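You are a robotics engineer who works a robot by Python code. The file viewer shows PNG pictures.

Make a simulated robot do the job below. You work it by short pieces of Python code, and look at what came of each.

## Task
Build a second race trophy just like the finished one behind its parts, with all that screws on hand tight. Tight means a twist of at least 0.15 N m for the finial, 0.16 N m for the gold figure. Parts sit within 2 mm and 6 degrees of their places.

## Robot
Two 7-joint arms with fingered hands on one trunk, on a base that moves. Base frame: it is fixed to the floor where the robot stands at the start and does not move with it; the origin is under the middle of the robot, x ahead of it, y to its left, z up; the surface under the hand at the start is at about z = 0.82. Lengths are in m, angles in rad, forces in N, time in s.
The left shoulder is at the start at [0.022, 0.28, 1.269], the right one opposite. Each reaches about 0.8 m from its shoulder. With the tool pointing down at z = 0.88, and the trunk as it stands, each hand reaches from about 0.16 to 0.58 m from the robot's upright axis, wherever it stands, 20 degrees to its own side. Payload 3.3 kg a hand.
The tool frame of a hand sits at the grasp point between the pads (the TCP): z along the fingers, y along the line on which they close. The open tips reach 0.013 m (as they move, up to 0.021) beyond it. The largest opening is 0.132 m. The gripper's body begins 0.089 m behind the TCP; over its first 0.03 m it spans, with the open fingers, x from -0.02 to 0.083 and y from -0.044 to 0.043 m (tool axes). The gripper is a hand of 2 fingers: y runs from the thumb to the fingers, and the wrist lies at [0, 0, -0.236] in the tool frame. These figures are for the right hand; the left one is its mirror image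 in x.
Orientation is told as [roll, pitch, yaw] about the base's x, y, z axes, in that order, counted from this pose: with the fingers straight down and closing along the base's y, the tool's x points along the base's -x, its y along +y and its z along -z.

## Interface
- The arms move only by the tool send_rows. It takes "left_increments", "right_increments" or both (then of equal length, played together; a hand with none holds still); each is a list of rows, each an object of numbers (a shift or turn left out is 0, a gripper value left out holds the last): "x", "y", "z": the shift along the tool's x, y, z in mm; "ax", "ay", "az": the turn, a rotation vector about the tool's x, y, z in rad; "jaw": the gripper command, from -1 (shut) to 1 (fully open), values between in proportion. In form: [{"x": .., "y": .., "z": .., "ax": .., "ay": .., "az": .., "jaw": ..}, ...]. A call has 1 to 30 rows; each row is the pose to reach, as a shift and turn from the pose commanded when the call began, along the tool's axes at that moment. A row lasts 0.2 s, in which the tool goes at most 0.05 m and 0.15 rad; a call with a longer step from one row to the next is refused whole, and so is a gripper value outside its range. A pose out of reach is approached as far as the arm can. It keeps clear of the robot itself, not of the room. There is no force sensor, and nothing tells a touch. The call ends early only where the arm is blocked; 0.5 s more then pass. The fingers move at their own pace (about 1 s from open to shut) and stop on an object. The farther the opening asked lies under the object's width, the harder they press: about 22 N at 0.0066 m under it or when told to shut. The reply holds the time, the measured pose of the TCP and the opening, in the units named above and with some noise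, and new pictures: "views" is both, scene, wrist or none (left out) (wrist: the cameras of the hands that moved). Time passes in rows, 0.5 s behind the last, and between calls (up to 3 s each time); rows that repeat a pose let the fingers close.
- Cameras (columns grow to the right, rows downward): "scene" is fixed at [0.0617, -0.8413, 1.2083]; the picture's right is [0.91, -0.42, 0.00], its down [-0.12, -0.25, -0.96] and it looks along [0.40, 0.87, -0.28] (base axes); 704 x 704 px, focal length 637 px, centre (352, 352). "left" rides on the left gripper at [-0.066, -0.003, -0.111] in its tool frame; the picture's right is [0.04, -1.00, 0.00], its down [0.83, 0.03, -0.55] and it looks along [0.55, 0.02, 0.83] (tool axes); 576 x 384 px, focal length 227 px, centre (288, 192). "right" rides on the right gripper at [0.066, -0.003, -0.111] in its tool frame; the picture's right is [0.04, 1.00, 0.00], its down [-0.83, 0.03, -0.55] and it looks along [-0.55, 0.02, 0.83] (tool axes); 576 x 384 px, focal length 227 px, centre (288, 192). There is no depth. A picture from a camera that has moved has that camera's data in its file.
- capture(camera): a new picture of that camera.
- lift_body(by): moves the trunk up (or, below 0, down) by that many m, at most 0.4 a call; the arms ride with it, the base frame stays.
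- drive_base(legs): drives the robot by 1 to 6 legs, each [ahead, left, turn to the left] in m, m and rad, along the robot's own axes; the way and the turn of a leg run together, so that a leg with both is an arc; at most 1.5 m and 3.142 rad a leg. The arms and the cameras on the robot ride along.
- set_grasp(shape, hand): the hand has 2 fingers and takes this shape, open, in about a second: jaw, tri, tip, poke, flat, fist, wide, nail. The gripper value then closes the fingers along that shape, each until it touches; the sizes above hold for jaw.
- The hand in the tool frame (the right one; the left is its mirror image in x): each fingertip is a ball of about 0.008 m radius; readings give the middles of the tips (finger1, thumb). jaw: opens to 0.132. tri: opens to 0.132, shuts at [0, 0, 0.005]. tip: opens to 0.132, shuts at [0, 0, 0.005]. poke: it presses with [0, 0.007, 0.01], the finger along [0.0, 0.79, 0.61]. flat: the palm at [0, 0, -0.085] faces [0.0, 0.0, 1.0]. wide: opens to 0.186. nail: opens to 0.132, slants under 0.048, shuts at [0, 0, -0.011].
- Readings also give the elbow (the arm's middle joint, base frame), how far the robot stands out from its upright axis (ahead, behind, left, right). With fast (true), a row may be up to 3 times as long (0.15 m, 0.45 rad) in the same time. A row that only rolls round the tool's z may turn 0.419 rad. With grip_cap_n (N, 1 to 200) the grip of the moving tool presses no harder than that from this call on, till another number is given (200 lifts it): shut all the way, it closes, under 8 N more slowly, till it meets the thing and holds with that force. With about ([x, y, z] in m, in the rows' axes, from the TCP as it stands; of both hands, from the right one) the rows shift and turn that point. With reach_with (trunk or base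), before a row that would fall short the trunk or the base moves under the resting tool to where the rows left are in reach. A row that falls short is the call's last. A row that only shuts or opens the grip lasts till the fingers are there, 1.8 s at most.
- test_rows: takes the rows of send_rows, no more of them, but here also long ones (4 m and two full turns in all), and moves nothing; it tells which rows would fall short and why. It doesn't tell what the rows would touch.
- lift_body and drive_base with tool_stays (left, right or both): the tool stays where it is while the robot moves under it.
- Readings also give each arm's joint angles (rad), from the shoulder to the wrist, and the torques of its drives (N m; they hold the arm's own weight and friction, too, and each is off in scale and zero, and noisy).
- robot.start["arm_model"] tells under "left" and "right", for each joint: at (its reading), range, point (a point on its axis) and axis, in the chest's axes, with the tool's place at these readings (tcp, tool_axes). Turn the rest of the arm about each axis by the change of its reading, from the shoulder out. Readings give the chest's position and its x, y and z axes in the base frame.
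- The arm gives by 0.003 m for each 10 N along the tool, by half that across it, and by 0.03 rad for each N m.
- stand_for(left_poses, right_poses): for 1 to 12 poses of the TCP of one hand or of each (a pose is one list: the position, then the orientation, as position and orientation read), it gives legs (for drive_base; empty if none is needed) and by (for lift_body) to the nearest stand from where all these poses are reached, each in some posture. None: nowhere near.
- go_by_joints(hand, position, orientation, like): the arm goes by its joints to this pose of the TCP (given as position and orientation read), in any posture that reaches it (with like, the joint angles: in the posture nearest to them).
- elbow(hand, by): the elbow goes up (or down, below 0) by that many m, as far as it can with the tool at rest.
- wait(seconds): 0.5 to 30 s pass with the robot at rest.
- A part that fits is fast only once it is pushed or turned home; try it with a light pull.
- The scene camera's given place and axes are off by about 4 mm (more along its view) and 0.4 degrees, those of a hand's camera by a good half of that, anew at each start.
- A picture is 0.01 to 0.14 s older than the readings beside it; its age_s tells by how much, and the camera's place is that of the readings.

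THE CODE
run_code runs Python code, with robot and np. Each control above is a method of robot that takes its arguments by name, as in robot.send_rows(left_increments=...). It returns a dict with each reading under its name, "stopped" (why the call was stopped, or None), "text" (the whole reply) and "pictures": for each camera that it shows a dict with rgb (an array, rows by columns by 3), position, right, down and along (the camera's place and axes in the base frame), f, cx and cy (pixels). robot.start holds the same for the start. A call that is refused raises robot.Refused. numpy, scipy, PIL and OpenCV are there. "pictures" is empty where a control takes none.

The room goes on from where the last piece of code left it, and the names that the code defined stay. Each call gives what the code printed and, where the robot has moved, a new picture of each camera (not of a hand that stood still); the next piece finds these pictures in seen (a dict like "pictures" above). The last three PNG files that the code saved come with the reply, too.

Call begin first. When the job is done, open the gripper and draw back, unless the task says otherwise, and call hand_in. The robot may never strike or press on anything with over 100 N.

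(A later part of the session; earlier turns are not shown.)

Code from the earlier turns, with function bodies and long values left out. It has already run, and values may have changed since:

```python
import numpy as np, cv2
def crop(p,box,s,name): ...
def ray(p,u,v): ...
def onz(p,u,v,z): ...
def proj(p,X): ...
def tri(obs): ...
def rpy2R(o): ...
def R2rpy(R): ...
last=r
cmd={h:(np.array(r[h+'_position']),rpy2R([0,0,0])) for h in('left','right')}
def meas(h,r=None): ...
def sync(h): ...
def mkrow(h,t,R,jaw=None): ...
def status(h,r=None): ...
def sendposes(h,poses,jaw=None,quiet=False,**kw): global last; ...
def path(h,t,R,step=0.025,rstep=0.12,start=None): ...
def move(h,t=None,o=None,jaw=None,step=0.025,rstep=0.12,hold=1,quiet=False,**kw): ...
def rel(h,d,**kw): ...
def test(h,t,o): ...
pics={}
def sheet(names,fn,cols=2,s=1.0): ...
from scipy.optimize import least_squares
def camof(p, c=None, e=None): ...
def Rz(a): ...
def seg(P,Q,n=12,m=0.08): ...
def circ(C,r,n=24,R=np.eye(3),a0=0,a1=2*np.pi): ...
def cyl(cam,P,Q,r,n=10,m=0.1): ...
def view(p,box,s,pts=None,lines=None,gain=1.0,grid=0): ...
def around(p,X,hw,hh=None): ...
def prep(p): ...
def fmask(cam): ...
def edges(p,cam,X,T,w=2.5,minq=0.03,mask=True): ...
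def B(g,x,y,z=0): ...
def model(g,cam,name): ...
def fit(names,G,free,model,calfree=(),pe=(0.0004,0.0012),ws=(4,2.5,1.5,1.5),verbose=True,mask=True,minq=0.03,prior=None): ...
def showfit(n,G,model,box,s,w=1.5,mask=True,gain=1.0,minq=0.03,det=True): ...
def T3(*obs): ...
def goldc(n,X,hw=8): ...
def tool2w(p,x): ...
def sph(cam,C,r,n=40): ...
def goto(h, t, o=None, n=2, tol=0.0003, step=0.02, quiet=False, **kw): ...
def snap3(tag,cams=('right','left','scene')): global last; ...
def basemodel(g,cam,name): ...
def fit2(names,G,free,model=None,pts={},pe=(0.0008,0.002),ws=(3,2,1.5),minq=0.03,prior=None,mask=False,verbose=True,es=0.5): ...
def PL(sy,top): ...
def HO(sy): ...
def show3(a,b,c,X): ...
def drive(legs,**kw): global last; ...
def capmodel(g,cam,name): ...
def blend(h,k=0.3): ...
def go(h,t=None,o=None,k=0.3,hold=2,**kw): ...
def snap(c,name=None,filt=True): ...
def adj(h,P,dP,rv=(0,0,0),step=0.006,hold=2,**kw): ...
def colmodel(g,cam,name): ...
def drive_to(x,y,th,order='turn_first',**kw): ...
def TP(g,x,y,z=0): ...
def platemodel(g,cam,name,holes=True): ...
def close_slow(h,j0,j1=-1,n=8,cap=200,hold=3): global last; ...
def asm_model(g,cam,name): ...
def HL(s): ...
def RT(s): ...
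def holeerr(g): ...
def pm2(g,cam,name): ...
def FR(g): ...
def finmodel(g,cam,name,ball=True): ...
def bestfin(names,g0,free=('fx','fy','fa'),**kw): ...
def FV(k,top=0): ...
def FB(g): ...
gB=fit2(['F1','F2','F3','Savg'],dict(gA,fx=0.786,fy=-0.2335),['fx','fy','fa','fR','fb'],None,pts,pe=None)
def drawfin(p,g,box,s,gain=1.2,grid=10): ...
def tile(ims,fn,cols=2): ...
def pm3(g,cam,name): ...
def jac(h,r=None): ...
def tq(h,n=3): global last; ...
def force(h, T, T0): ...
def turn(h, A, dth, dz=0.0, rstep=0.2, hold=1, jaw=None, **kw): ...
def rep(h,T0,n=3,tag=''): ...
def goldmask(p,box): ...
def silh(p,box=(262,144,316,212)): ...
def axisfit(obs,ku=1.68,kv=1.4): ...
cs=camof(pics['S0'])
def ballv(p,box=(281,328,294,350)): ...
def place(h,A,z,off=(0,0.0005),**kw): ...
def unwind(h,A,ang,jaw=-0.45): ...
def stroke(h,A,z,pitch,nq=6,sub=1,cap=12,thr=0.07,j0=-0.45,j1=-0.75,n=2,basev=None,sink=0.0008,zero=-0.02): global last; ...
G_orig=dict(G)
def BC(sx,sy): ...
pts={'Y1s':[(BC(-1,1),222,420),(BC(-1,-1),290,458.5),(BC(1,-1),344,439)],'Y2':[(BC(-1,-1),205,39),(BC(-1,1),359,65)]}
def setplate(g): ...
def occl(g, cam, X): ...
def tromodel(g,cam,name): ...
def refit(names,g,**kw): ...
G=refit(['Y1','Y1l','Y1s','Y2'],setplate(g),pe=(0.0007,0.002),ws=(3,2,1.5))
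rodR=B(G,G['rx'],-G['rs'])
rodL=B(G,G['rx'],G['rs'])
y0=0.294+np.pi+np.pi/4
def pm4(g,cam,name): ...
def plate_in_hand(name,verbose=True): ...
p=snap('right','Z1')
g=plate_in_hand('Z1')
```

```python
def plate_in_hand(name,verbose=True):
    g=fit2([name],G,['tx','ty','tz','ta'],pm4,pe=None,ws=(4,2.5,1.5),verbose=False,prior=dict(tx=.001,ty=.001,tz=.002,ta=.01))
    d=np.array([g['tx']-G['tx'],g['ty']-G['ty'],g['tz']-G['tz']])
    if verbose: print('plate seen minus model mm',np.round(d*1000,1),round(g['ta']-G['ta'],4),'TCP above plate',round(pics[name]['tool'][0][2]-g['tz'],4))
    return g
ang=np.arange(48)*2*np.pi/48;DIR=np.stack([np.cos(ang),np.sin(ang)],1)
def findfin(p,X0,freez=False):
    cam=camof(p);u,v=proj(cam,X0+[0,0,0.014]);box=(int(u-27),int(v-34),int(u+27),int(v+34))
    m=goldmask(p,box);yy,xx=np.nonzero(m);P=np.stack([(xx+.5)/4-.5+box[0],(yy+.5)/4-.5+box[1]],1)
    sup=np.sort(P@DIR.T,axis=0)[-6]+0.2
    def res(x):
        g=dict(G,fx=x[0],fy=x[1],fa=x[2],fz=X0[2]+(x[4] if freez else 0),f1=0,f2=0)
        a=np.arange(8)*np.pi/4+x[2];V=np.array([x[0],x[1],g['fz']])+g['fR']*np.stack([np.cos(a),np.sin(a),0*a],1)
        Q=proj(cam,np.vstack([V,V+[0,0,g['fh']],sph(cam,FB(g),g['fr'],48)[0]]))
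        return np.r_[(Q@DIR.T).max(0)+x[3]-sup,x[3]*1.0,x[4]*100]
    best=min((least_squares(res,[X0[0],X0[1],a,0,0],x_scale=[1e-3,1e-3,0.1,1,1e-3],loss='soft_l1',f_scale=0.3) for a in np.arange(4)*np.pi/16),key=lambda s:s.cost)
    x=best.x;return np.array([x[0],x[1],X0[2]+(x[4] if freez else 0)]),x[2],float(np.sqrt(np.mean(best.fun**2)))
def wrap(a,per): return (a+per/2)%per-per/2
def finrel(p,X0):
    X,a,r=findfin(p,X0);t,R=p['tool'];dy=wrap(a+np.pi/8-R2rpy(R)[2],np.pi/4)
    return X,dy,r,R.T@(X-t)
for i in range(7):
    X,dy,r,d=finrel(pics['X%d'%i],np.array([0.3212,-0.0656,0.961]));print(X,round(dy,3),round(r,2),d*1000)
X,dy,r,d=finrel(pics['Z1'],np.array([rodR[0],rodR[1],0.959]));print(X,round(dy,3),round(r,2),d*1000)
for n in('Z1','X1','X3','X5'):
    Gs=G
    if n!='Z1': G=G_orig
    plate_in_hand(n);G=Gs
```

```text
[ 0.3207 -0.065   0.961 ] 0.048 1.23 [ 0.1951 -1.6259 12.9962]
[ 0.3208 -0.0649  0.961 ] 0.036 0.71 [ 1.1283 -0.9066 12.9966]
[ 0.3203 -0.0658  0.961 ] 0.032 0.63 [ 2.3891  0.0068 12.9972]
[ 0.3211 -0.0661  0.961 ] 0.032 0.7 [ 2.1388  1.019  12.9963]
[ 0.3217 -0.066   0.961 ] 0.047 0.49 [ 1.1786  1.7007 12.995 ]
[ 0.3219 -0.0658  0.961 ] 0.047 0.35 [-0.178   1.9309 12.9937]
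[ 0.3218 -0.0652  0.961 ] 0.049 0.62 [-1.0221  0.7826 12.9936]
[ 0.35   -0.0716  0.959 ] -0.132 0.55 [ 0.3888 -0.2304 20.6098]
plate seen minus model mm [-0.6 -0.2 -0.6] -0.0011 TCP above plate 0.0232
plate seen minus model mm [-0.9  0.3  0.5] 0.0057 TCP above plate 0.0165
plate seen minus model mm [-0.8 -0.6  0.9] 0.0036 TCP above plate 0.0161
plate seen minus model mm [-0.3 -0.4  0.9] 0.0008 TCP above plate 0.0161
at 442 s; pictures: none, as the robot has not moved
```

```python
def jaw_slow(h,j0,j1,n=5,then=None,hold=1,**kw):
    global last
    js=list(np.linspace(j0,j1,n+1)[1:])+([then]*3 if then is not None else [j1]*hold)
    last=robot.send_rows(**{h+'_increments':[dict(jaw=float(j)) for j in js]},**kw)
def grip_fin(A,z,zb,cap=12,align=True):
    p=snap('right','cur');X,dy,r,d=finrel(p,np.array([A[0],A[1],zb]))
    print('finial at',X,'facet',round(dy,3),'fit',round(r,2))
    assert np.linalg.norm(X[:2]-A[:2])<0.0025 and r<1.5,'finial not where expected'
    A=np.r_[A[:2]*0.6+X[:2]*0.4,0]
    R=Rz(dy-0.02 if align else 0)@cmd['right'][1];t=np.array([A[0],A[1],z])+R@np.array([0,0.0004,0])
    move('right',t,R,step=0.002,hold=1,quiet=True)
    jaw_slow('right',-0.45,-0.75,5,then=-1,grip_cap_n=cap)
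    assert 0.016<last['right_gripper_width']<0.026,last['right_gripper_width']
    return A
def twist(A,total,stepang,thr,n=2,zero=-0.02,dzper=0.0,h='right'):
    done=0;tws=[];Fs=[];tight=False
    while done<total-1e-6:
        turn(h,A,-stepang,-dzper*stepang/2/np.pi);done+=stepang
        T=tq(h,n);tw=T[6]-zero;lat=np.hypot(T[4],T[5]+0.22)/0.24;tws.append(tw);Fs.append(lat)
        if tw>thr:
            tw=tq(h,5)[6]-zero;print('confirm',round(tw,3))
            if tw>thr: tight=True;break
        if lat>6.5: print('side load!');tight=True;break
    print('turned',round(done,2),'q7',last[h+'_joint angles'][6],'w',last[h+'_gripper_width'],'tw',np.round(tws,2),'side',np.round(Fs,1))
    return done,tight
def release_unwind(A,angle,up=0.006,j=-0.45):
    jaw_slow('right',-0.8,j,6,hold=2)
    rel('right',[0,0,up],step=0.003,hold=0,quiet=True)
    if angle: turn('right',A,angle,0,rstep=0.4)
A=np.array([0.3500,-0.0718,0]);zb=0.959
A=grip_fin(A,0.9742,zb)
d,tight=twist(A,6*np.pi/4,np.pi/8,0.07,dzper=0.0008)
a=snap('right')
if not tight: release_unwind(A,d)
def scv(p,X,s=12): 
    u,v=proj(camof(p),X);return view(p,(int(u-16),int(v-32),int(u+16),int(v+10)),s,grid=2,gain=1.3)
tile([view(a,(255,140,320,215),6.7,gain=1.3,grid=10),view(snap('right'),(255,135,320,210),6.7,gain=1.3,grid=10),scv(snap('scene'),[A[0],A[1],0.957])],'b.png',3)
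for z in(0.957,0.959):
    g=dict(G,fx=rodR[0],fy=rodR[1],fz=z,fa=0);print(z,proj(cs,FB(g)),max(proj(cs,FV(k)(g))[1] for k in range(8)),proj(cs,np.array([rodR[0],rodR[1],z+0.0335])))
```

```text
finial at [ 0.35   -0.0716  0.959 ] facet -0.162 fit 0.57
turned 4.71 q7 2.321 w 0.0215 tw [-0.02 -0.02  0.    0.   -0.02  0.   -0.03  0.   -0.02 -0.02 -0.01 -0.02] side [1.1 0.7 2.  2.1 1.7 2.4 2.3 1.2 2.4 2.3 1.5 1.9]
0.957 [309.3745 343.4447] 363.3559952429231 [309.2917 337.1818]
0.959 [309.3555 342.0081] 361.92752619689145 [309.2726 335.737 ]
at 467 s; pictures: scene, right, b.png
```

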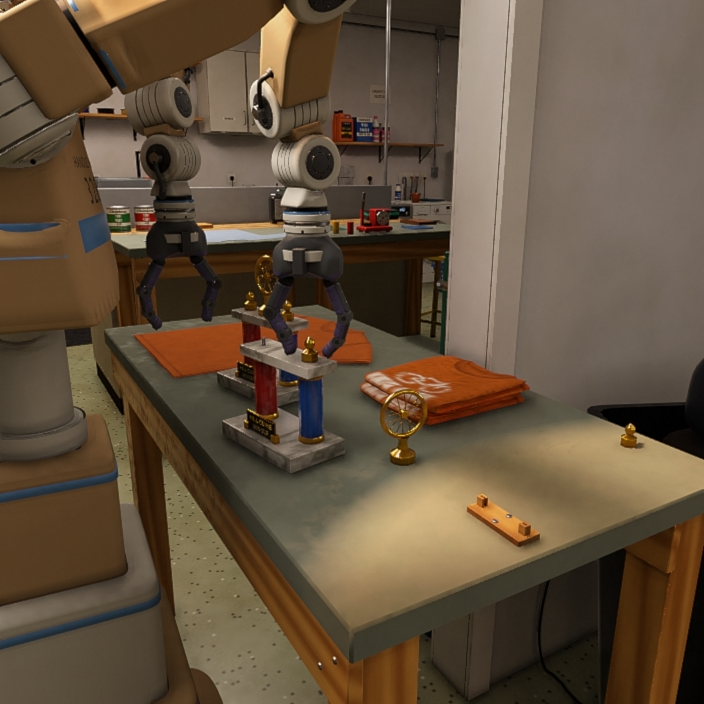

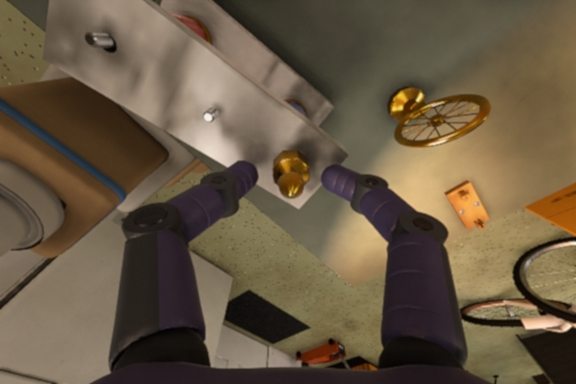

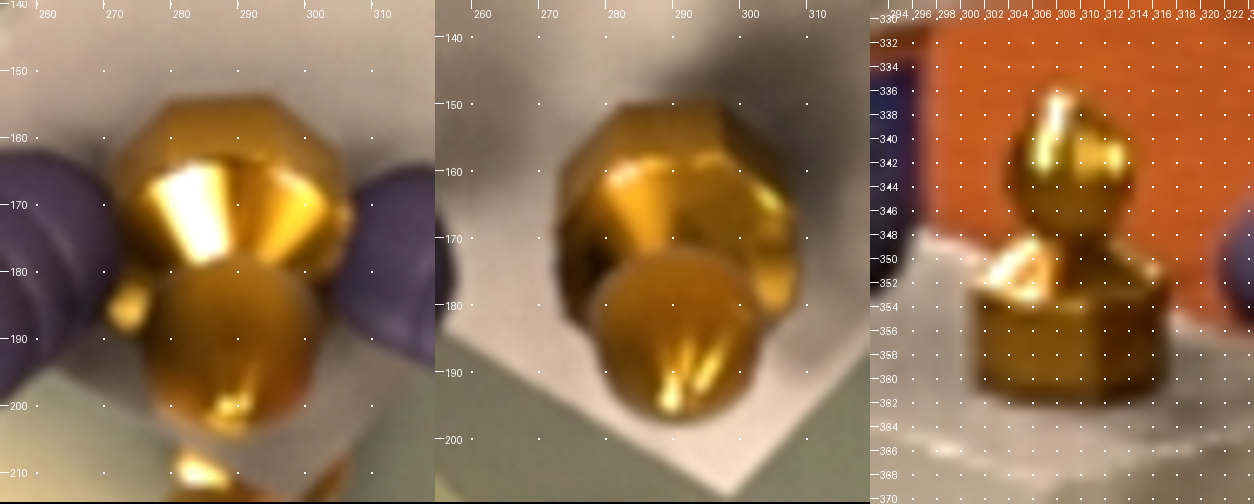

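```python
A=grip_fin(A,0.9736,0.958)
d,tight=twist(A,6*np.pi/4,np.pi/12,0.06,dzper=0.0003)
a=snap('right')
if not tight: release_unwind(A,d)
tile([view(a,(255,140,320,215),6.7,gain=1.3,grid=10),scv(snap('scene'),[A[0],A[1],0.957])],'b.png',3)
```

```text
finial at [ 0.3512 -0.0728  0.958 ] facet 0.103 fit 0.57
confirm 0.076
turned 3.67 q7 1.182 w 0.0195 tw [-0.01  0.01  0.02  0.    0.01  0.   -0.01  0.03  0.    0.01  0.04  0.04  0.05  0.08] side [1.4 2.4 3.6 2.6 4.4 3.4 5.1 4.1 2.7 2.8 2.6 2.5 2.  3.4]
at 490 s; pictures: scene, right, b.png
```

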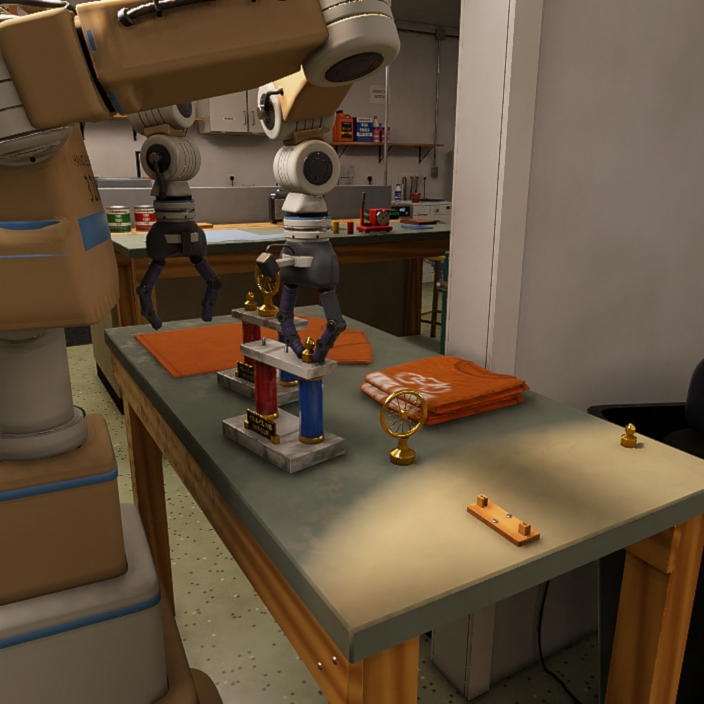

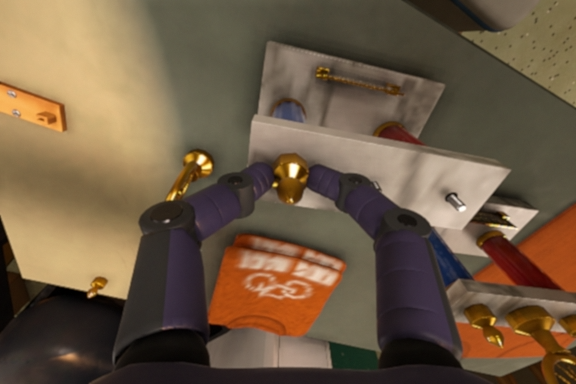

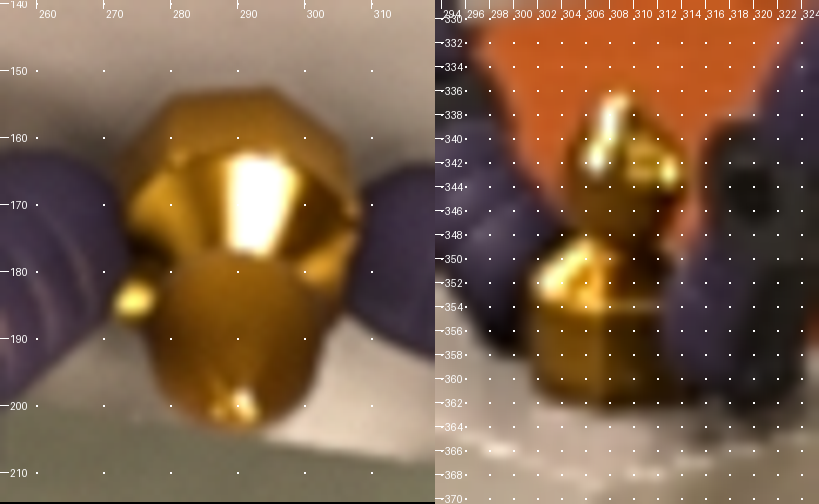

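```python
def basepose_scene(g=None):
    snap('scene','tmpS');g=fit2(['tmpS'],g or G,['bx','by','ba'],lambda g,c,n:tuple(x[:64] for x in tromodel(g,c,n)),pe=None,ws=(3,2,1.5),verbose=False)
    return np.array([g['bx'],g['by'],g['ba']])
b0=basepose_scene();print(b0)
last=robot.send_rows(right_increments=[dict(jaw=-1.0)]*3,grip_cap_n=20)
def fine(A,stepang,nmax,goal,n=5,zero=-0.02):
    tot=0
    for i in range(nmax):
        if last['right_joint angles'][6]>2.8: print('wrist at end');break
        turn('right',A,-stepang,0);tot+=stepang
        T=tq('right',n);tw=T[6]-zero;p=snap('right','cur');X,dy,r,d=finrel(p,np.array([A[0],A[1],0.957]));b=basepose_scene()-b0
        print(round(tot,2),'q7',last['right_joint angles'][6],'tw',round(tw,3),'side',round(np.hypot(T[4],T[5]+0.22)/0.24,1),'facet',round(dy,2),'w',last['right_gripper_width'],'base',np.round(b*1000,1))
        if tw>goal or abs(b[2])>0.02: break
    return tot
fine(A,0.2,7,0.24)
tile([view(pics['cur'],(255,140,320,215),6.7,gain=1.3,grid=10),scv(snap('scene'),[A[0],A[1],0.957])],'b.png',3)
```

```text
[ 0.323  -0.0236  0.2982]
0.2 q7 1.391 tw 0.1 side 2.5 facet 0.03 w 0.0186 base [ 0.   0.  -0.5]
0.4 q7 1.583 tw 0.126 side 1.8 facet 0.16 w 0.0187 base [ 0.  -0.  -0.5]
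0.6 q7 1.782 tw 0.164 side 2.3 facet 0.16 w 0.019 base [ 0.  -0.  -0.6]
0.8 q7 1.983 tw 0.188 side 1.5 facet -0.08 w 0.019 base [ 0.   0.  -0.5]
1.0 q7 2.171 tw 0.222 side 1.6 facet -0.15 w 0.019 base [ 0.1 -0.  -0.7]
1.2 q7 2.381 tw 0.266 side 2.9 facet -0.15 w 0.0195 base [ 0.1 -0.  -0.8]
at 507 s; pictures: scene, right, b.png
```

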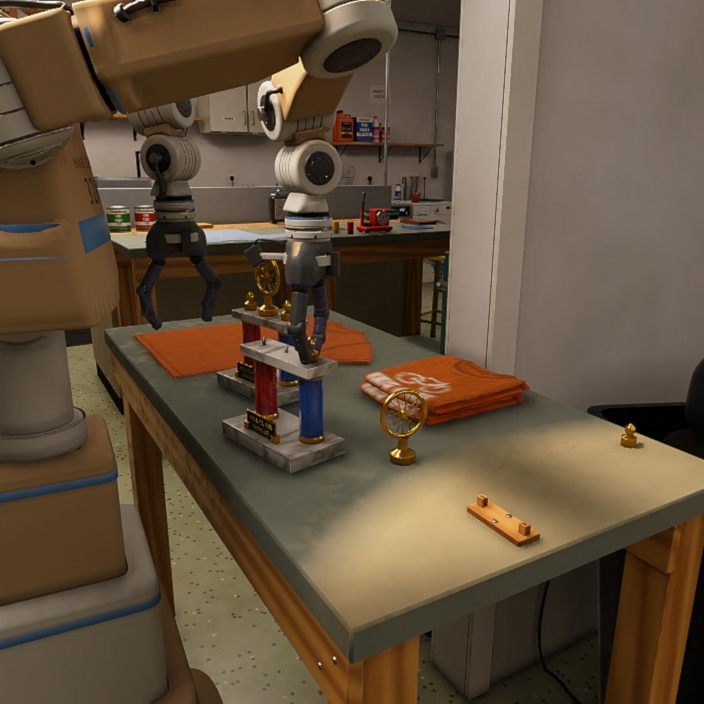

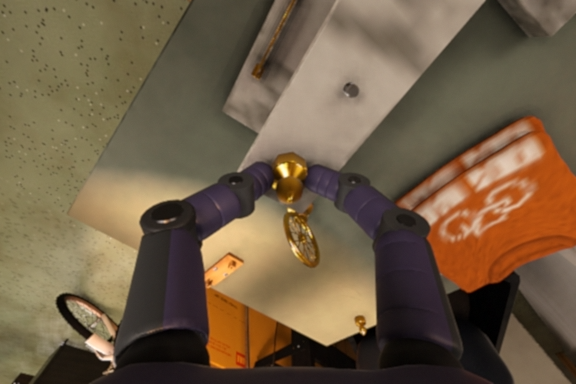

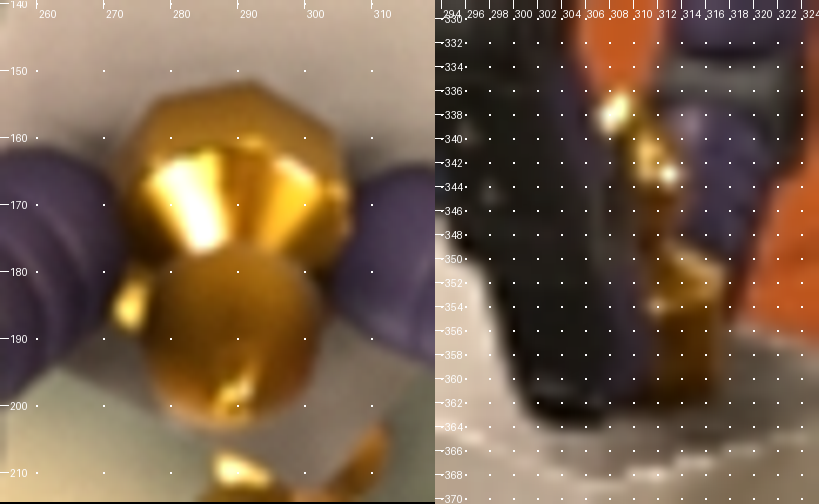

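```python
Tt=tq('right',8);print('held',Tt)
jaw_slow('right',-0.8,-0.45,6,hold=2)
Tf=tq('right',8);print('free',Tf,'twist',Tt[6]-Tf[6])
rel('right',[0,0,0.05],step=0.008)
go('right',[0.335,-0.02,1.03],[0,0,0.4],jaw=0.3);snap('right','Y3');snap('scene','Y3s')
go('right',[0.335,-0.02,1.03],[0,0,1.9]);snap('right','Y4');snap('left','Y4l')
G=refit(['Y3','Y3s','Y4','Y4l'],G,pe=(0.0007,0.002),ws=(3,2,1.5))
tile([view(pics['Y3s'],(230,290,350,390),8,gain=1.3,grid=10),view(pics['Y4l'],(280,200,440,360),5,gain=1.3)],'b.png')
```

```text
held [15.0825  1.0025  6.8763 -2.7275 -0.2225 -0.885   0.2412]
free [13.5737  0.0275  6.3712 -1.91    0.0163 -0.1912 -0.0375] twist 0.27875
right t=518.2 pos[ 0.3503 -0.0723  1.023 ] rpy[ 0.002  0.001 -0.745] w=0.0371 err_mm[-0.5 -0.4 -0.4] err_rad[ 0.003 -0.    -0.003] q[ 2.01  0.26 -1.9   1.92 -1.23  0.32  2.4 ] tq[13.47, -0.48, 6.42, -2.14, -0.07, -0.12, 0.0] 
right t=520.7 pos[ 0.3353 -0.0193  1.0305] rpy[-0.006 -0.002  0.394] w=0.0821 err_mm[0.3 0.7 0.5] err_rad[-0.005 -0.004 -0.006] q[ 2.1   0.07 -1.95  1.87 -1.1   0.4   1.41] tq[12.52, 2.48, 5.87, -2.4, 0.0, -0.29, 0.01] 
right t=523.8 pos[ 0.3349 -0.0194  1.0302] rpy[-0.001 -0.001  1.9  ] w=0.0821 err_mm[-0.1  0.6  0.2] err_rad[ 0.001 -0.001 -0.   ] q[ 2.22  0.02 -2.11  1.89 -0.88  0.45 -0.03] tq[11.89, 2.18, 4.88, -2.88, 0.0, -0.2, 0.0] 
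{'bx': (0.3225, 0.0002), 'by': (-0.0229, 0.0004), 'ba': (0.2953, 0.0023), 'tx': (0.3347, 0.0002), 'ty': (-0.0202, 0.0003), 'ta': (0.3076, 0.0018)}
Y3 95 med 0.11 e [ 0.8 -0.4 -0.8  0.1 -3.6 -1.1] pts []
Y3s 115 med 0.21 e [0. 0. 0. 0. 0. 0.] pts []
Y4 87 med 0.1 e [ 0.7  0.3 -0.5 -0.4 -1.1 -0.2] pts []
Y4l 73 med 0.25 e [-0.  -0.1 -1.1  0.3  1.7  0.5] pts []
plate vs base [  0.4  -1.  114.5] 0.0124 moved [ 0.0192 -0.0111  0.1764]
at 524 s; pictures: scene, right, b.png
```

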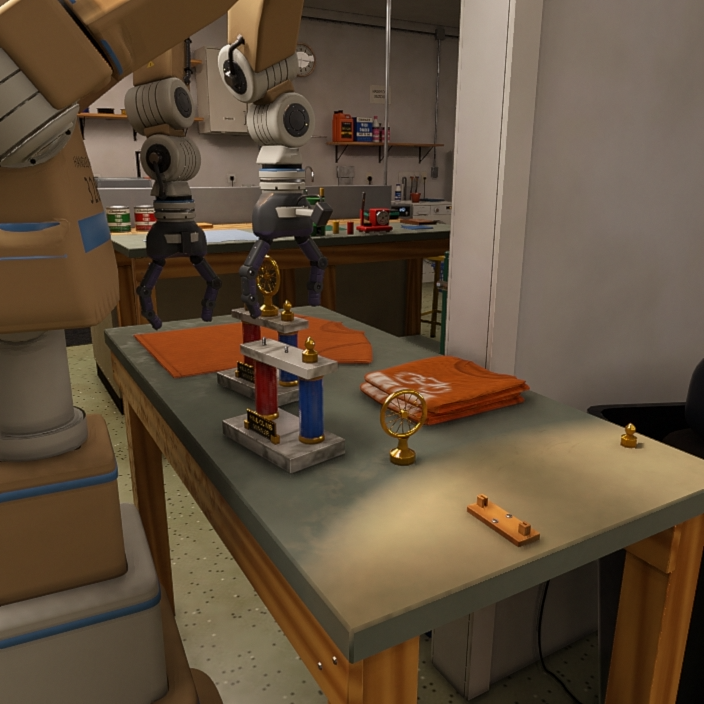

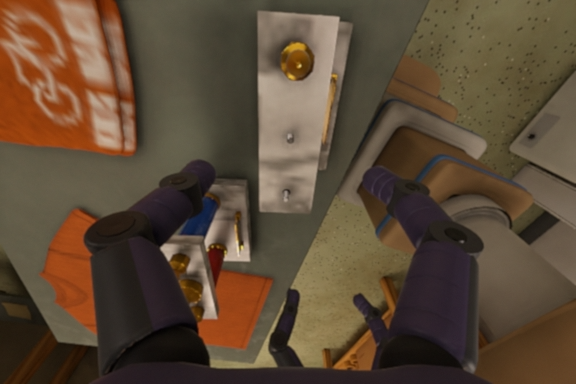

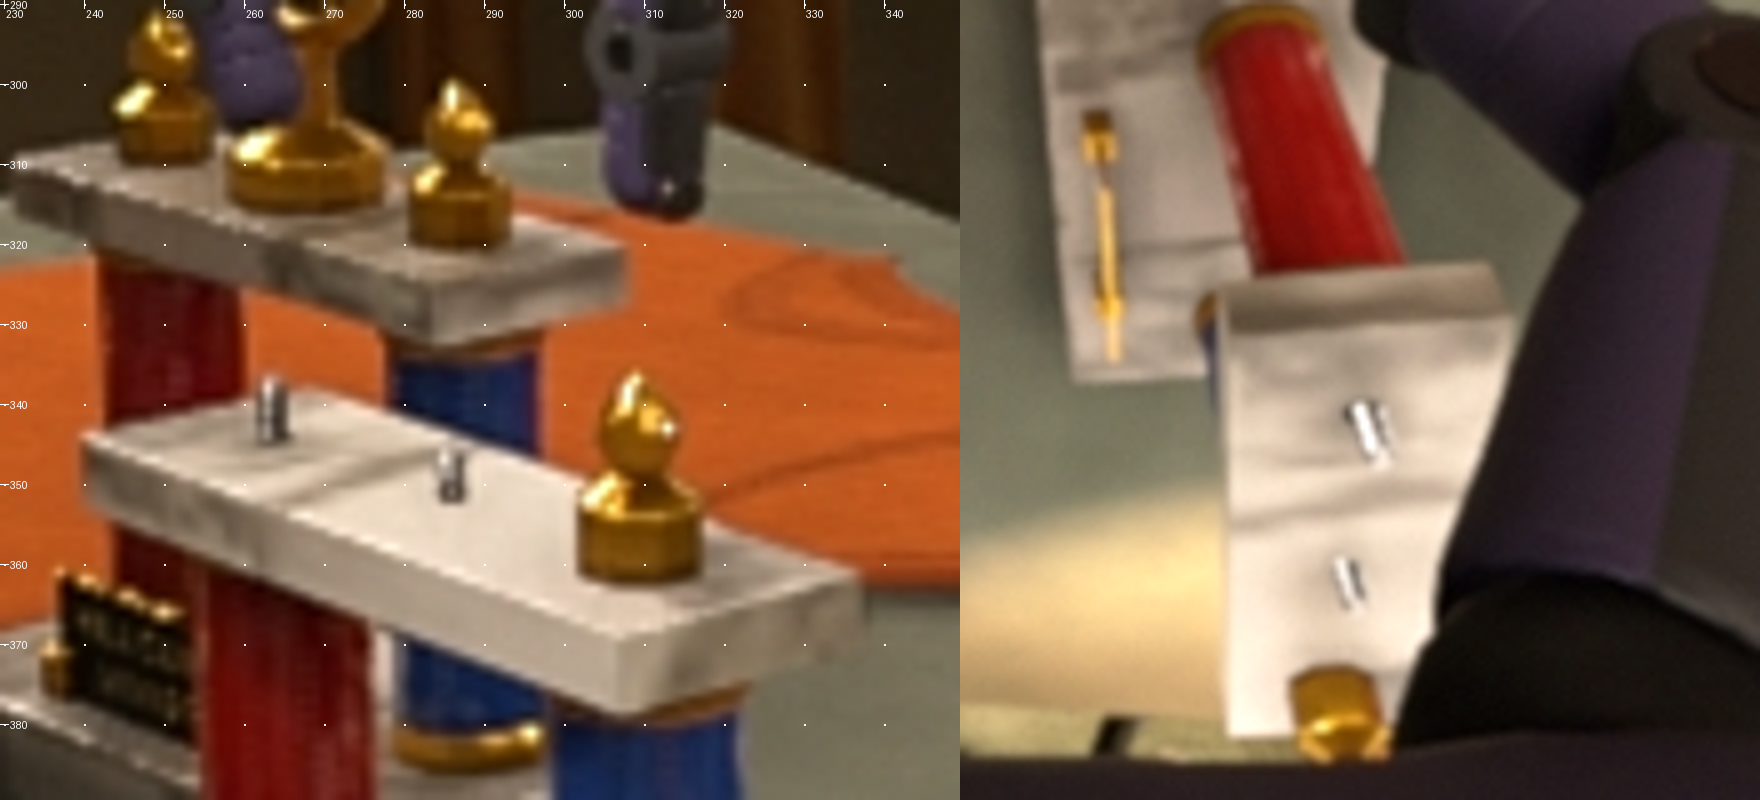

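```python
go('right',[0.33,-0.1,1.05],[0,0,1.0],jaw=-0.42)
go('right',[0.26,-0.36,1.03],[0,0,0.0])
drive_to(0.058,-0.04,1.0)
yB=gB['fa']+np.pi/8
print(yB,test('right',[0.7847,-0.233,0.835],[0,0,yB]))
```

```text
right t=526.1 pos[ 0.3302 -0.0998  1.0487] rpy[ 0.001 -0.004  1.001] w=0.0382 err_mm[ 0.2  0.2 -1.3] err_rad[ 0.004 -0.001  0.001] q[ 2.25  0.31 -2.08  2.09 -1.01  0.42  0.74] tq[11.59, 0.32, 5.1, -2.75, 0.03, -0.16, -0.07] 
right t=528.9 pos[ 0.2614 -0.3592  1.0285] rpy[ 0.002 -0.003 -0.003] w=0.0383 err_mm[ 1.4  0.8 -1.5] err_rad[ 0.002 -0.003 -0.003] q[ 2.61  1.26 -2.46  2.34 -1.46  0.26  0.97] tq[6.56, -11.29, 6.14, -1.79, -0.1, -0.29, 0.01] 
None [0.0588, -0.0461, 0.994] [0.318, 0.307, 0.339, 0.624] [0.0628, -0.0368, 1.2678]
left t=532.9 pos[0.1073 0.1931 0.9823] rpy[ 0.004 -0.004  2.796] w=0.0655 err_mm[-1.1  0.  -1.4] err_rad[-0.    -0.     0.005] q[ 2.33 -0.15 -2.18  2.3  -0.58  0.17  0.96] tq[9.26, 2.45, 2.98, -1.56, 0.01, 0.03, -0.01] 
right t=532.9 pos[ 0.5511 -0.0548  1.03  ] rpy[-0.003 -0.002  0.983] w=0.0383 err_mm[ 0.1  1.1 -1.1] err_rad[ 0.003 -0.    -0.002] q[ 2.6   1.25 -2.46  2.34 -1.46  0.26  0.98] tq[7.19, -10.44, 5.56, -2.18, -0.09, -0.29, -0.02] 
0.7375183993650186 right hand would fall short: row 1, 2, 3, 4, 5, 6, 7, 8 (row 1: joint 3, 5 at its end (1 is at the shoulder); short by 0.021 m and 0.017 rad; another posture of the arm reaches the last pose; with reach_with the robot looks for a place from which the rows are in reach)
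right fingertips at the last pose, as now bent (base frame): [[0.767, -0.213, 0.827], [0.803, -0.253, 0.826]]
at 533 s; pictures: scene, right, left
```

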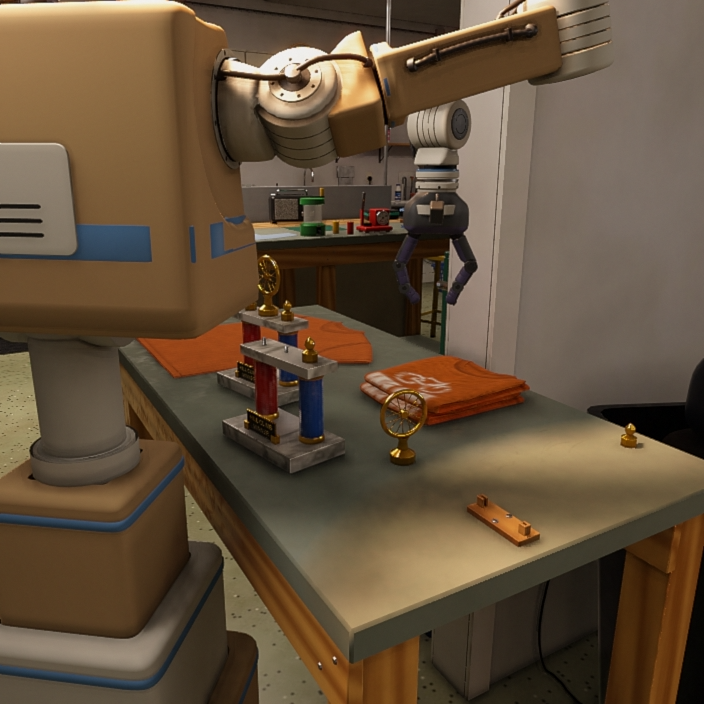

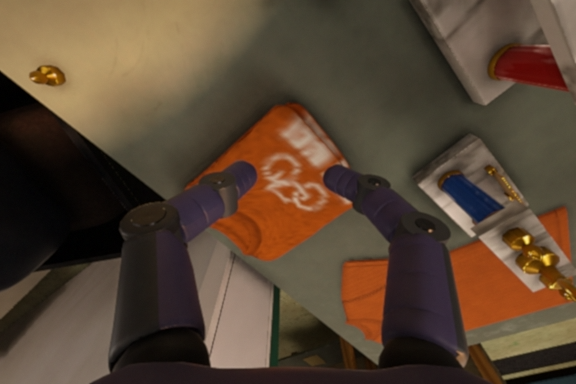

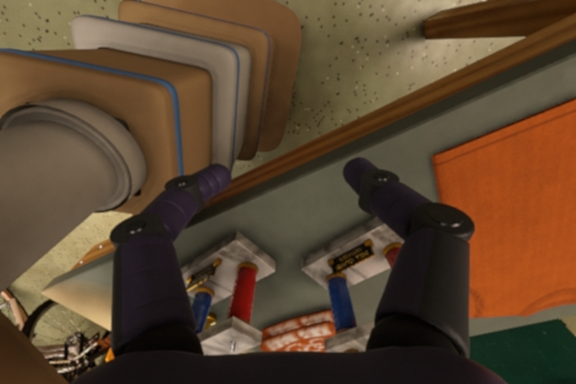

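```python
def testpath(h,wps):
    ps=[];s=cmd[h]
    for t,o in wps:
        q=path(h,t,rpy2R(o),0.03,0.15,start=s);ps+=q;s=q[-1]
    return len(ps),robot.test_rows(**{h+'_increments':[mkrow(h,a,b) for a,b in ps[:30]]})['text']
print(testpath('right',[([0.58,-0.05,0.93],[0,0,1.0]),([0.70,-0.14,0.90],[0,0,0.9]),([0.7847,-0.233,0.885],[0,0,yB]),([0.7847,-0.233,0.835],[0,0,yB])]))
print(testpath('right',[([0.56,-0.05,0.90],[0,0,1.0]),([0.68,-0.10,0.89],[0,0,0.9]),([0.7847,-0.233,0.88],[0,0,yB]),([0.7847,-0.233,0.835],[0,0,yB])]))
```

```text
(17, 'every row is in reach\nright fingertips at the last pose, as now bent (base frame): [[0.767, -0.213, 0.827], [0.803, -0.253, 0.826]]')
(18, 'every row is in reach\nright fingertips at the last pose, as now bent (base frame): [[0.767, -0.213, 0.827], [0.803, -0.253, 0.826]]')
at 533 s; pictures: scene
```

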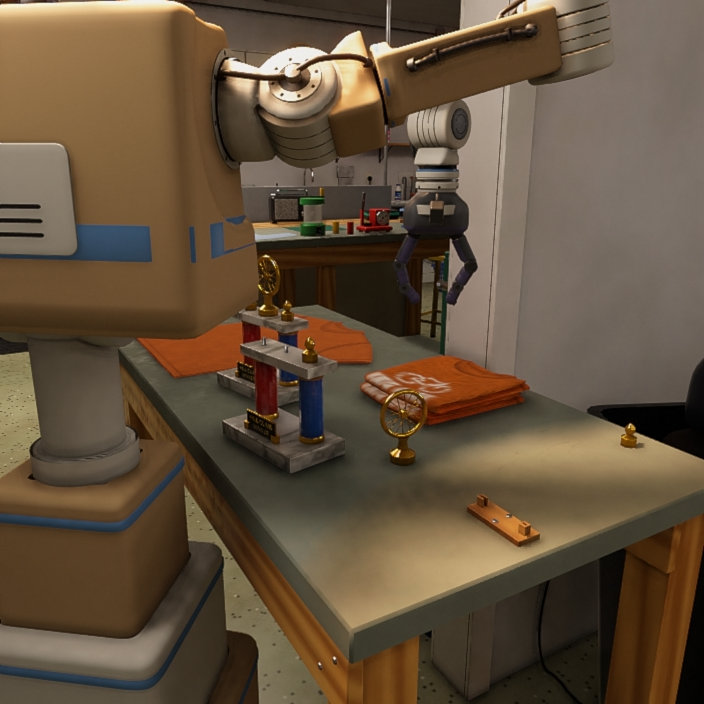

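```python
go('right',[0.58,-0.05,0.93],[0,0,1.0])
go('right',[0.70,-0.14,0.905],[0,0,0.9])
go('right',[0.7847,-0.233,0.885],[0,0,yB])
go('right',[0.7847,-0.233,0.87],[0,0,yB],step=0.006)
go('right',[0.7847,-0.233,0.858],[0,0,yB],step=0.005)
p=snap('right','cur');print(finrel(p,np.array([0.7847,-0.233,0.82])))
go('right',[0.7847,-0.233,0.848],[0,0,yB],step=0.004)
go('right',[0.7847,-0.233,0.84],[0,0,yB],step=0.004)
a,c=snap3('F7',('right','scene'));X,dy,r,d=finrel(a,np.array([0.7847,-0.233,0.82]));print(X,dy,r,d)
tile([view(a,(240,135,340,215),8,grid=10),view(c,(595,400,665,460),10.6,grid=10)],'b.png')
```

```text
right t=534.3 pos[ 0.5798 -0.0492  0.9262] rpy[0.009 0.001 1.001] w=0.0383 err_mm[-0.2  0.8 -3.8] err_rad[0.004 0.008 0.001] q[ 2.13  1.28 -2.39  2.12 -1.24 -0.02  0.77] tq[8.61, -6.77, 6.13, -1.05, -0.01, -0.31, 0.02] 
right t=536.3 pos[ 0.7016 -0.1405  0.9043] rpy[ 0.002 -0.006  0.9  ] w=0.0383 err_mm[ 1.6 -0.5 -0.7] err_rad[ 0.006 -0.002  0.   ] q[ 2.04  1.51 -2.28  1.57 -1.31  0.03  0.14] tq[7.03, -8.77, 6.8, -1.19, -0.05, -0.32, 0.01] 
right t=538.6 pos[ 0.7836 -0.2336  0.8841] rpy[ 0.002 -0.005  0.739] w=0.0383 err_mm[-1.1 -0.6 -0.9] err_rad[ 0.005 -0.002  0.001] q[ 1.81  1.4  -2.35  0.91 -1.13  0.36 -0.16] tq[7.03, -4.89, 4.54, -2.34, -0.07, -0.3, -0.06] 
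right t=539.7 pos[ 0.7856 -0.2322  0.8702] rpy[ 0.002 -0.005  0.739] w=0.0383 err_mm[0.9 0.8 0.2] err_rad[ 0.005 -0.002  0.001] q[ 1.72  1.37 -2.35  0.9  -1.05  0.4  -0.12] tq[7.3, -2.9, 4.04, -2.45, -0.12, -0.31, -0.05] 
right t=540.8 pos[ 0.7856 -0.2335  0.8566] rpy[0.001 0.004 0.735] w=0.0383 err_mm[ 0.9 -0.5 -1.4] err_rad[-0.002  0.004 -0.003] q[ 1.5   1.35 -2.12  0.83 -1.07  0.39 -0.16] tq[7.5, 1.35, 3.95, -2.38, 0.05, -0.32, -0.03] 
(array([ 0.7844, -0.2319,  0.82  ]), np.float64(-0.13696178515830892), 1.2990170907798209, array([-0.0005,  0.0013,  0.0376]))
right t=541.9 pos[ 0.7852 -0.2319  0.8479] rpy[0.001 0.002 0.735] w=0.0383 err_mm[ 0.5  1.1 -0.1] err_rad[-0.001  0.002 -0.003] q[ 1.46  1.34 -2.12  0.82 -1.03  0.42 -0.13] tq[7.47, 2.23, 3.51, -2.44, -0.07, -0.31, -0.03] 
right t=542.8 pos[ 0.7858 -0.2334  0.8393] rpy[0.001 0.002 0.735] w=0.0383 err_mm[ 1.1 -0.4 -0.7] err_rad[-0.001  0.002 -0.003] q[ 1.42  1.32 -2.12  0.81 -0.99  0.43 -0.11] tq[6.7, 2.09, 3.33, -2.79, 0.06, -0.2, -0.01] 
[ 0.7843 -0.2325  0.82  ] -0.376071490983042 2.3247178093130523 [0.0001 0.0009 0.0198]
at 543 s; pictures: scene, right, b.png
```

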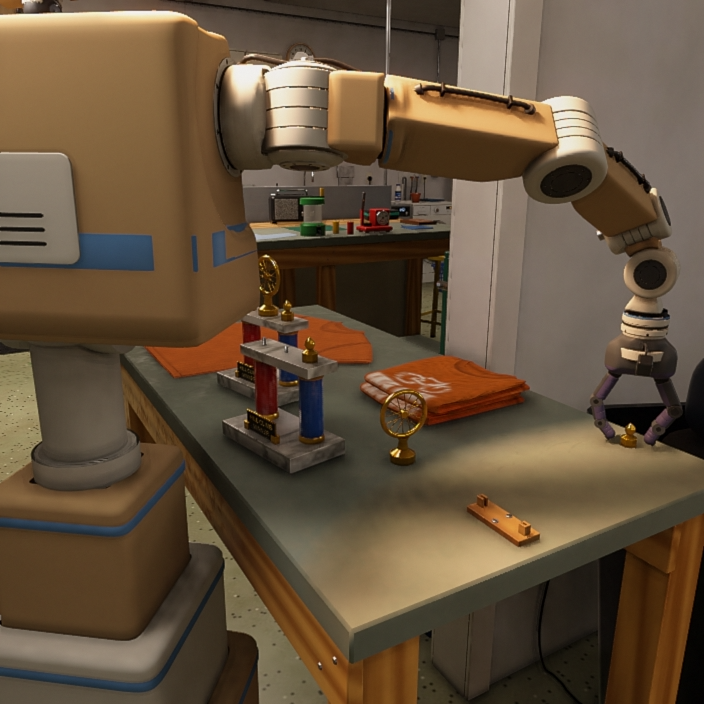

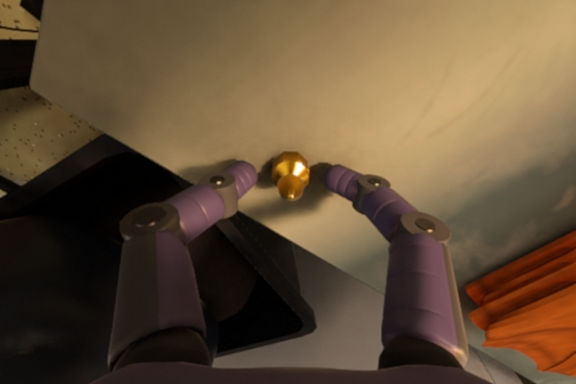

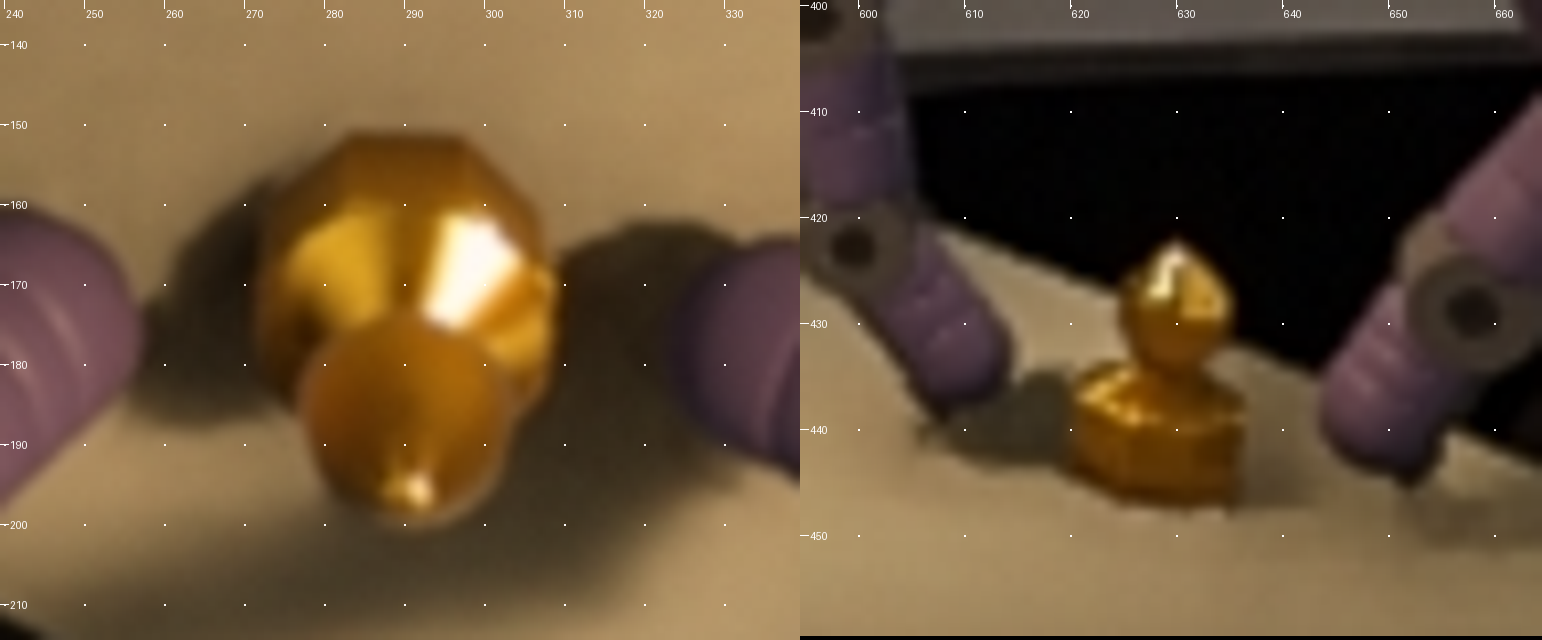

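```python
t,R=cmd['right'];move('right',t+R@np.array([0,0.0006,0.0046]),step=0.001,hold=2)
close_slow('right',-0.42,-0.8,6,cap=16)
a=snap('right','F8')
rel('right',[-0.002,0,0.03],step=0.005,hold=2)
b,c=snap3('F9',('right','scene'))
tile([view(a,(250,140,330,215),7,grid=10),view(b,(250,140,330,215),7,grid=10),view(c,(595,380,665,455),7,grid=10)],'b.png',3)
```

```text
right t=544.8 pos[ 0.7851 -0.2334  0.835 ] rpy[0.001 0.002 0.735] w=0.0383 err_mm[ 0.5 -0.7 -0.2] err_rad[-0.     0.002 -0.002] q[ 1.39  1.32 -2.11  0.81 -0.97  0.44 -0.1 ] tq[7.25, 3.15, 3.28, -2.61, -0.03, -0.26, -0.03] 
right t=547.2 pos[ 0.7851 -0.2335  0.8349] rpy[0.001 0.002 0.735] w=0.0221 err_mm[ 0.5 -0.8 -0.3] err_rad[-0.     0.002 -0.002] q[ 1.39  1.32 -2.11  0.81 -0.97  0.44 -0.1 ] tq[7.19, 2.95, 3.36, -2.78, -0.03, -0.23, -0.03] 
[[0.0001, 0.0154, 0.0039], [0.0001, -0.017, 0.0032]]
right t=549.1 pos[ 0.7827 -0.2322  0.8637] rpy[0.001 0.002 0.735] w=0.0221 err_mm[ 0.1  0.5 -1.5] err_rad[-0.     0.002 -0.002] q[ 1.54  1.38 -2.09  0.87 -1.12  0.34 -0.17] tq[6.41, -0.54, 3.86, -2.58, -0.03, -0.14, -0.01]
at 550 s; pictures: scene, right, b.png
```

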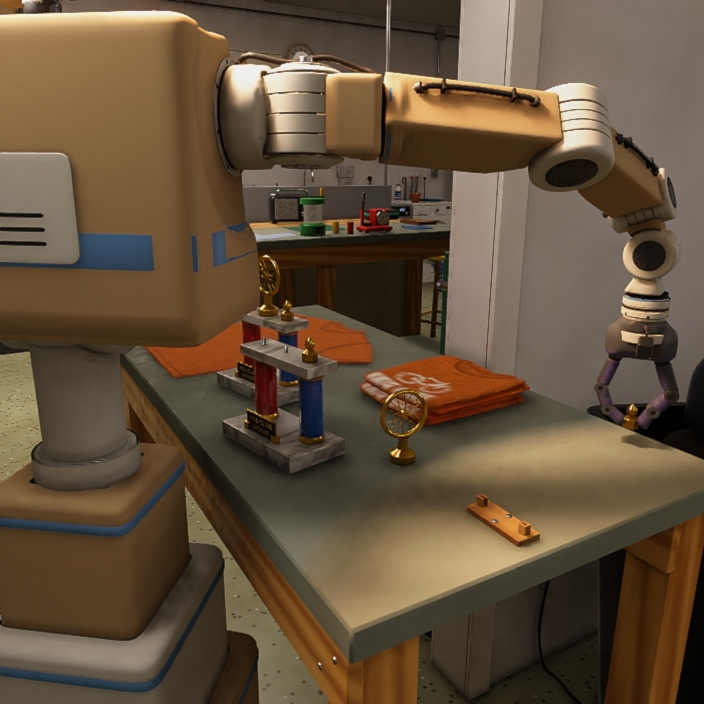

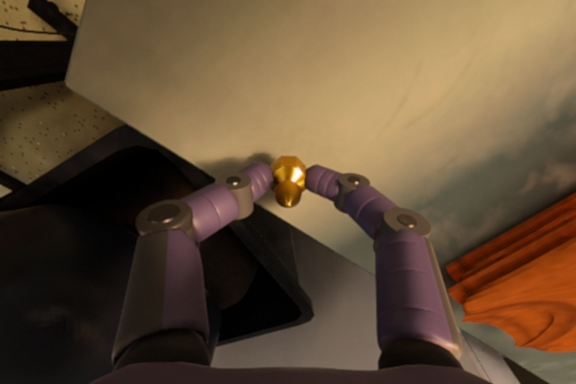

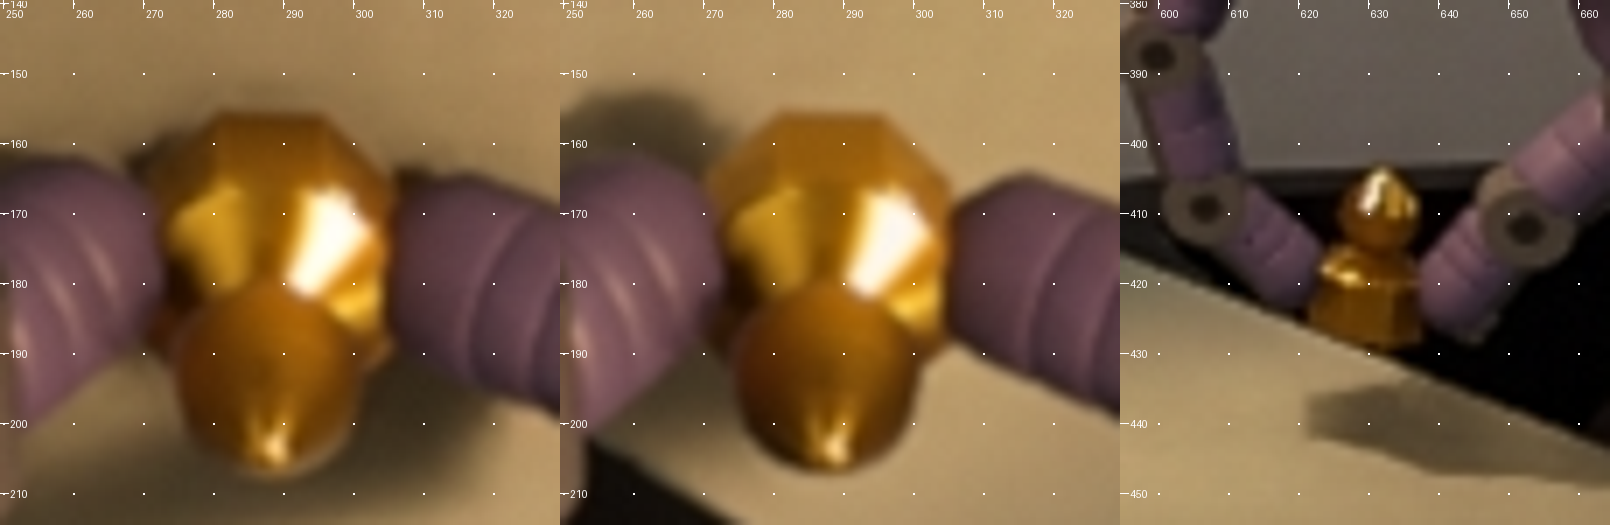

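```python
go('right',[0.76,-0.21,0.89],[0,0,yB])
go('right',[0.70,-0.14,0.915],[0,0,0.9])
go('right',[0.58,-0.05,0.94],[0,0,1.0])
go('right',[0.54,-0.04,1.02],[0,0,1.0])
drive_to(0.0,0.06,0.0,order='move_first')
go('left',[0.215,0.18,0.985],[0,0,1.85],k=0.5)
drive_to(0.0,0.09,0.0)
```

```text
right t=550.5 pos[ 0.7589 -0.2097  0.8904] rpy[-0.003  0.     0.733] w=0.0221 err_mm[-1.1  0.3  0.4] err_rad[-0.002 -0.002 -0.005] q[ 1.67  1.49 -1.99  1.14 -1.27  0.14 -0.07] tq[5.9, -2.89, 5.68, -1.87, 0.0, -0.15, -0.06] 
right t=552.5 pos[ 0.7002 -0.1401  0.9164] rpy[-0.002  0.004  0.898] w=0.0221 err_mm[ 0.2 -0.1  1.4] err_rad[-0.004  0.001 -0.002] q[ 1.72  1.52 -1.88  1.56 -1.41  0.    0.15] tq[6.28, -3.86, 6.93, -1.46, 0.01, -0.2, -0.03] 
right t=554.7 pos[ 0.5793 -0.0514  0.9392] rpy[0.001 0.    0.999] w=0.0221 err_mm[-0.7 -1.4 -0.8] err_rad[ 0.001  0.001 -0.001] q[ 1.82  1.35 -1.93  2.13 -1.43 -0.03  0.77] tq[7.56, -3.66, 6.64, -1.25, 0.01, -0.2, -0.06] 
right t=556.1 pos[ 0.5399 -0.0404  1.0212] rpy[0.001 0.    0.997] w=0.0212 err_mm[-0.1 -0.4  1.2] err_rad[ 0.001  0.001 -0.003] q[ 2.38  1.23 -2.22  2.35 -1.48  0.25  1.04] tq[7.27, -9.32, 6.21, -2.18, 0.06, -0.09, -0.06] 
None [0.002, 0.0615, -0.012] [0.315, 0.297, 0.337, 0.619] [0.0054, 0.0627, 1.2648]
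left t=559.8 pos[0.223  0.1471 0.9837] rpy[ 0.002 -0.007  1.789] w=0.0655 err_mm[-0.7 -2.6 -0.2] err_rad[ 0.002 -0.004  0.006] q[ 2.34 -0.15 -2.17  2.3  -0.58  0.18  0.96] tq[8.8, 3.53, 2.72, -1.71, 0.06, 0.02, 0.03] 
right t=559.8 pos[ 0.2567 -0.3421  1.0207] rpy[ 0.001 -0.004 -0.009] w=0.0212 err_mm[-0.3 -0.1  0.8] err_rad[ 0.001 -0.    -0.002] q[ 2.38  1.23 -2.22  2.35 -1.48  0.25  1.04] tq[7.2, -9.38, 5.96, -2.08, 0.01, -0.2, -0.04] 
left t=561.4 pos[0.2139 0.1764 0.9837] rpy[-0.005  0.     1.859] w=0.0655 err_mm[-1.1 -3.6 -1.3] err_rad[ 0.001 -0.005  0.009] q[ 2.35 -0.08 -2.2   2.42 -0.59  0.09  1.03] tq[8.76, 2.61, 2.76, -0.91, -0.02, -0.05, 0.01] 
None [0.0003, 0.0923, -0.001] [0.318, 0.296, 0.337, 0.619] [0.0036, 0.0914, 1.2649]
left t=563.2 pos[0.21   0.2079 0.9841] rpy[-0.005 -0.001  1.867] w=0.0655 err_mm[-0.5 -1.8 -0.7] err_rad[ 0.001 -0.002  0.004] q[ 2.35 -0.08 -2.19  2.42 -0.59  0.1   1.03] tq[8.5, 2.0, 3.17, -1.87, 0.02, 0.02, 0.03] 
right t=563.2 pos[ 0.2595 -0.3111  1.0205] rpy[ 0.003 -0.001  0.   ] w=0.0203 err_mm[0.1 0.2 1.4] err_rad[ 0.001  0.001 -0.   ] q[ 2.38  1.24 -2.22  2.35 -1.48  0.25  1.04] tq[7.94, -8.19, 5.81, -2.05, -0.06, -0.24, -0.05]
at 563 s; pictures: scene, right, left
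```

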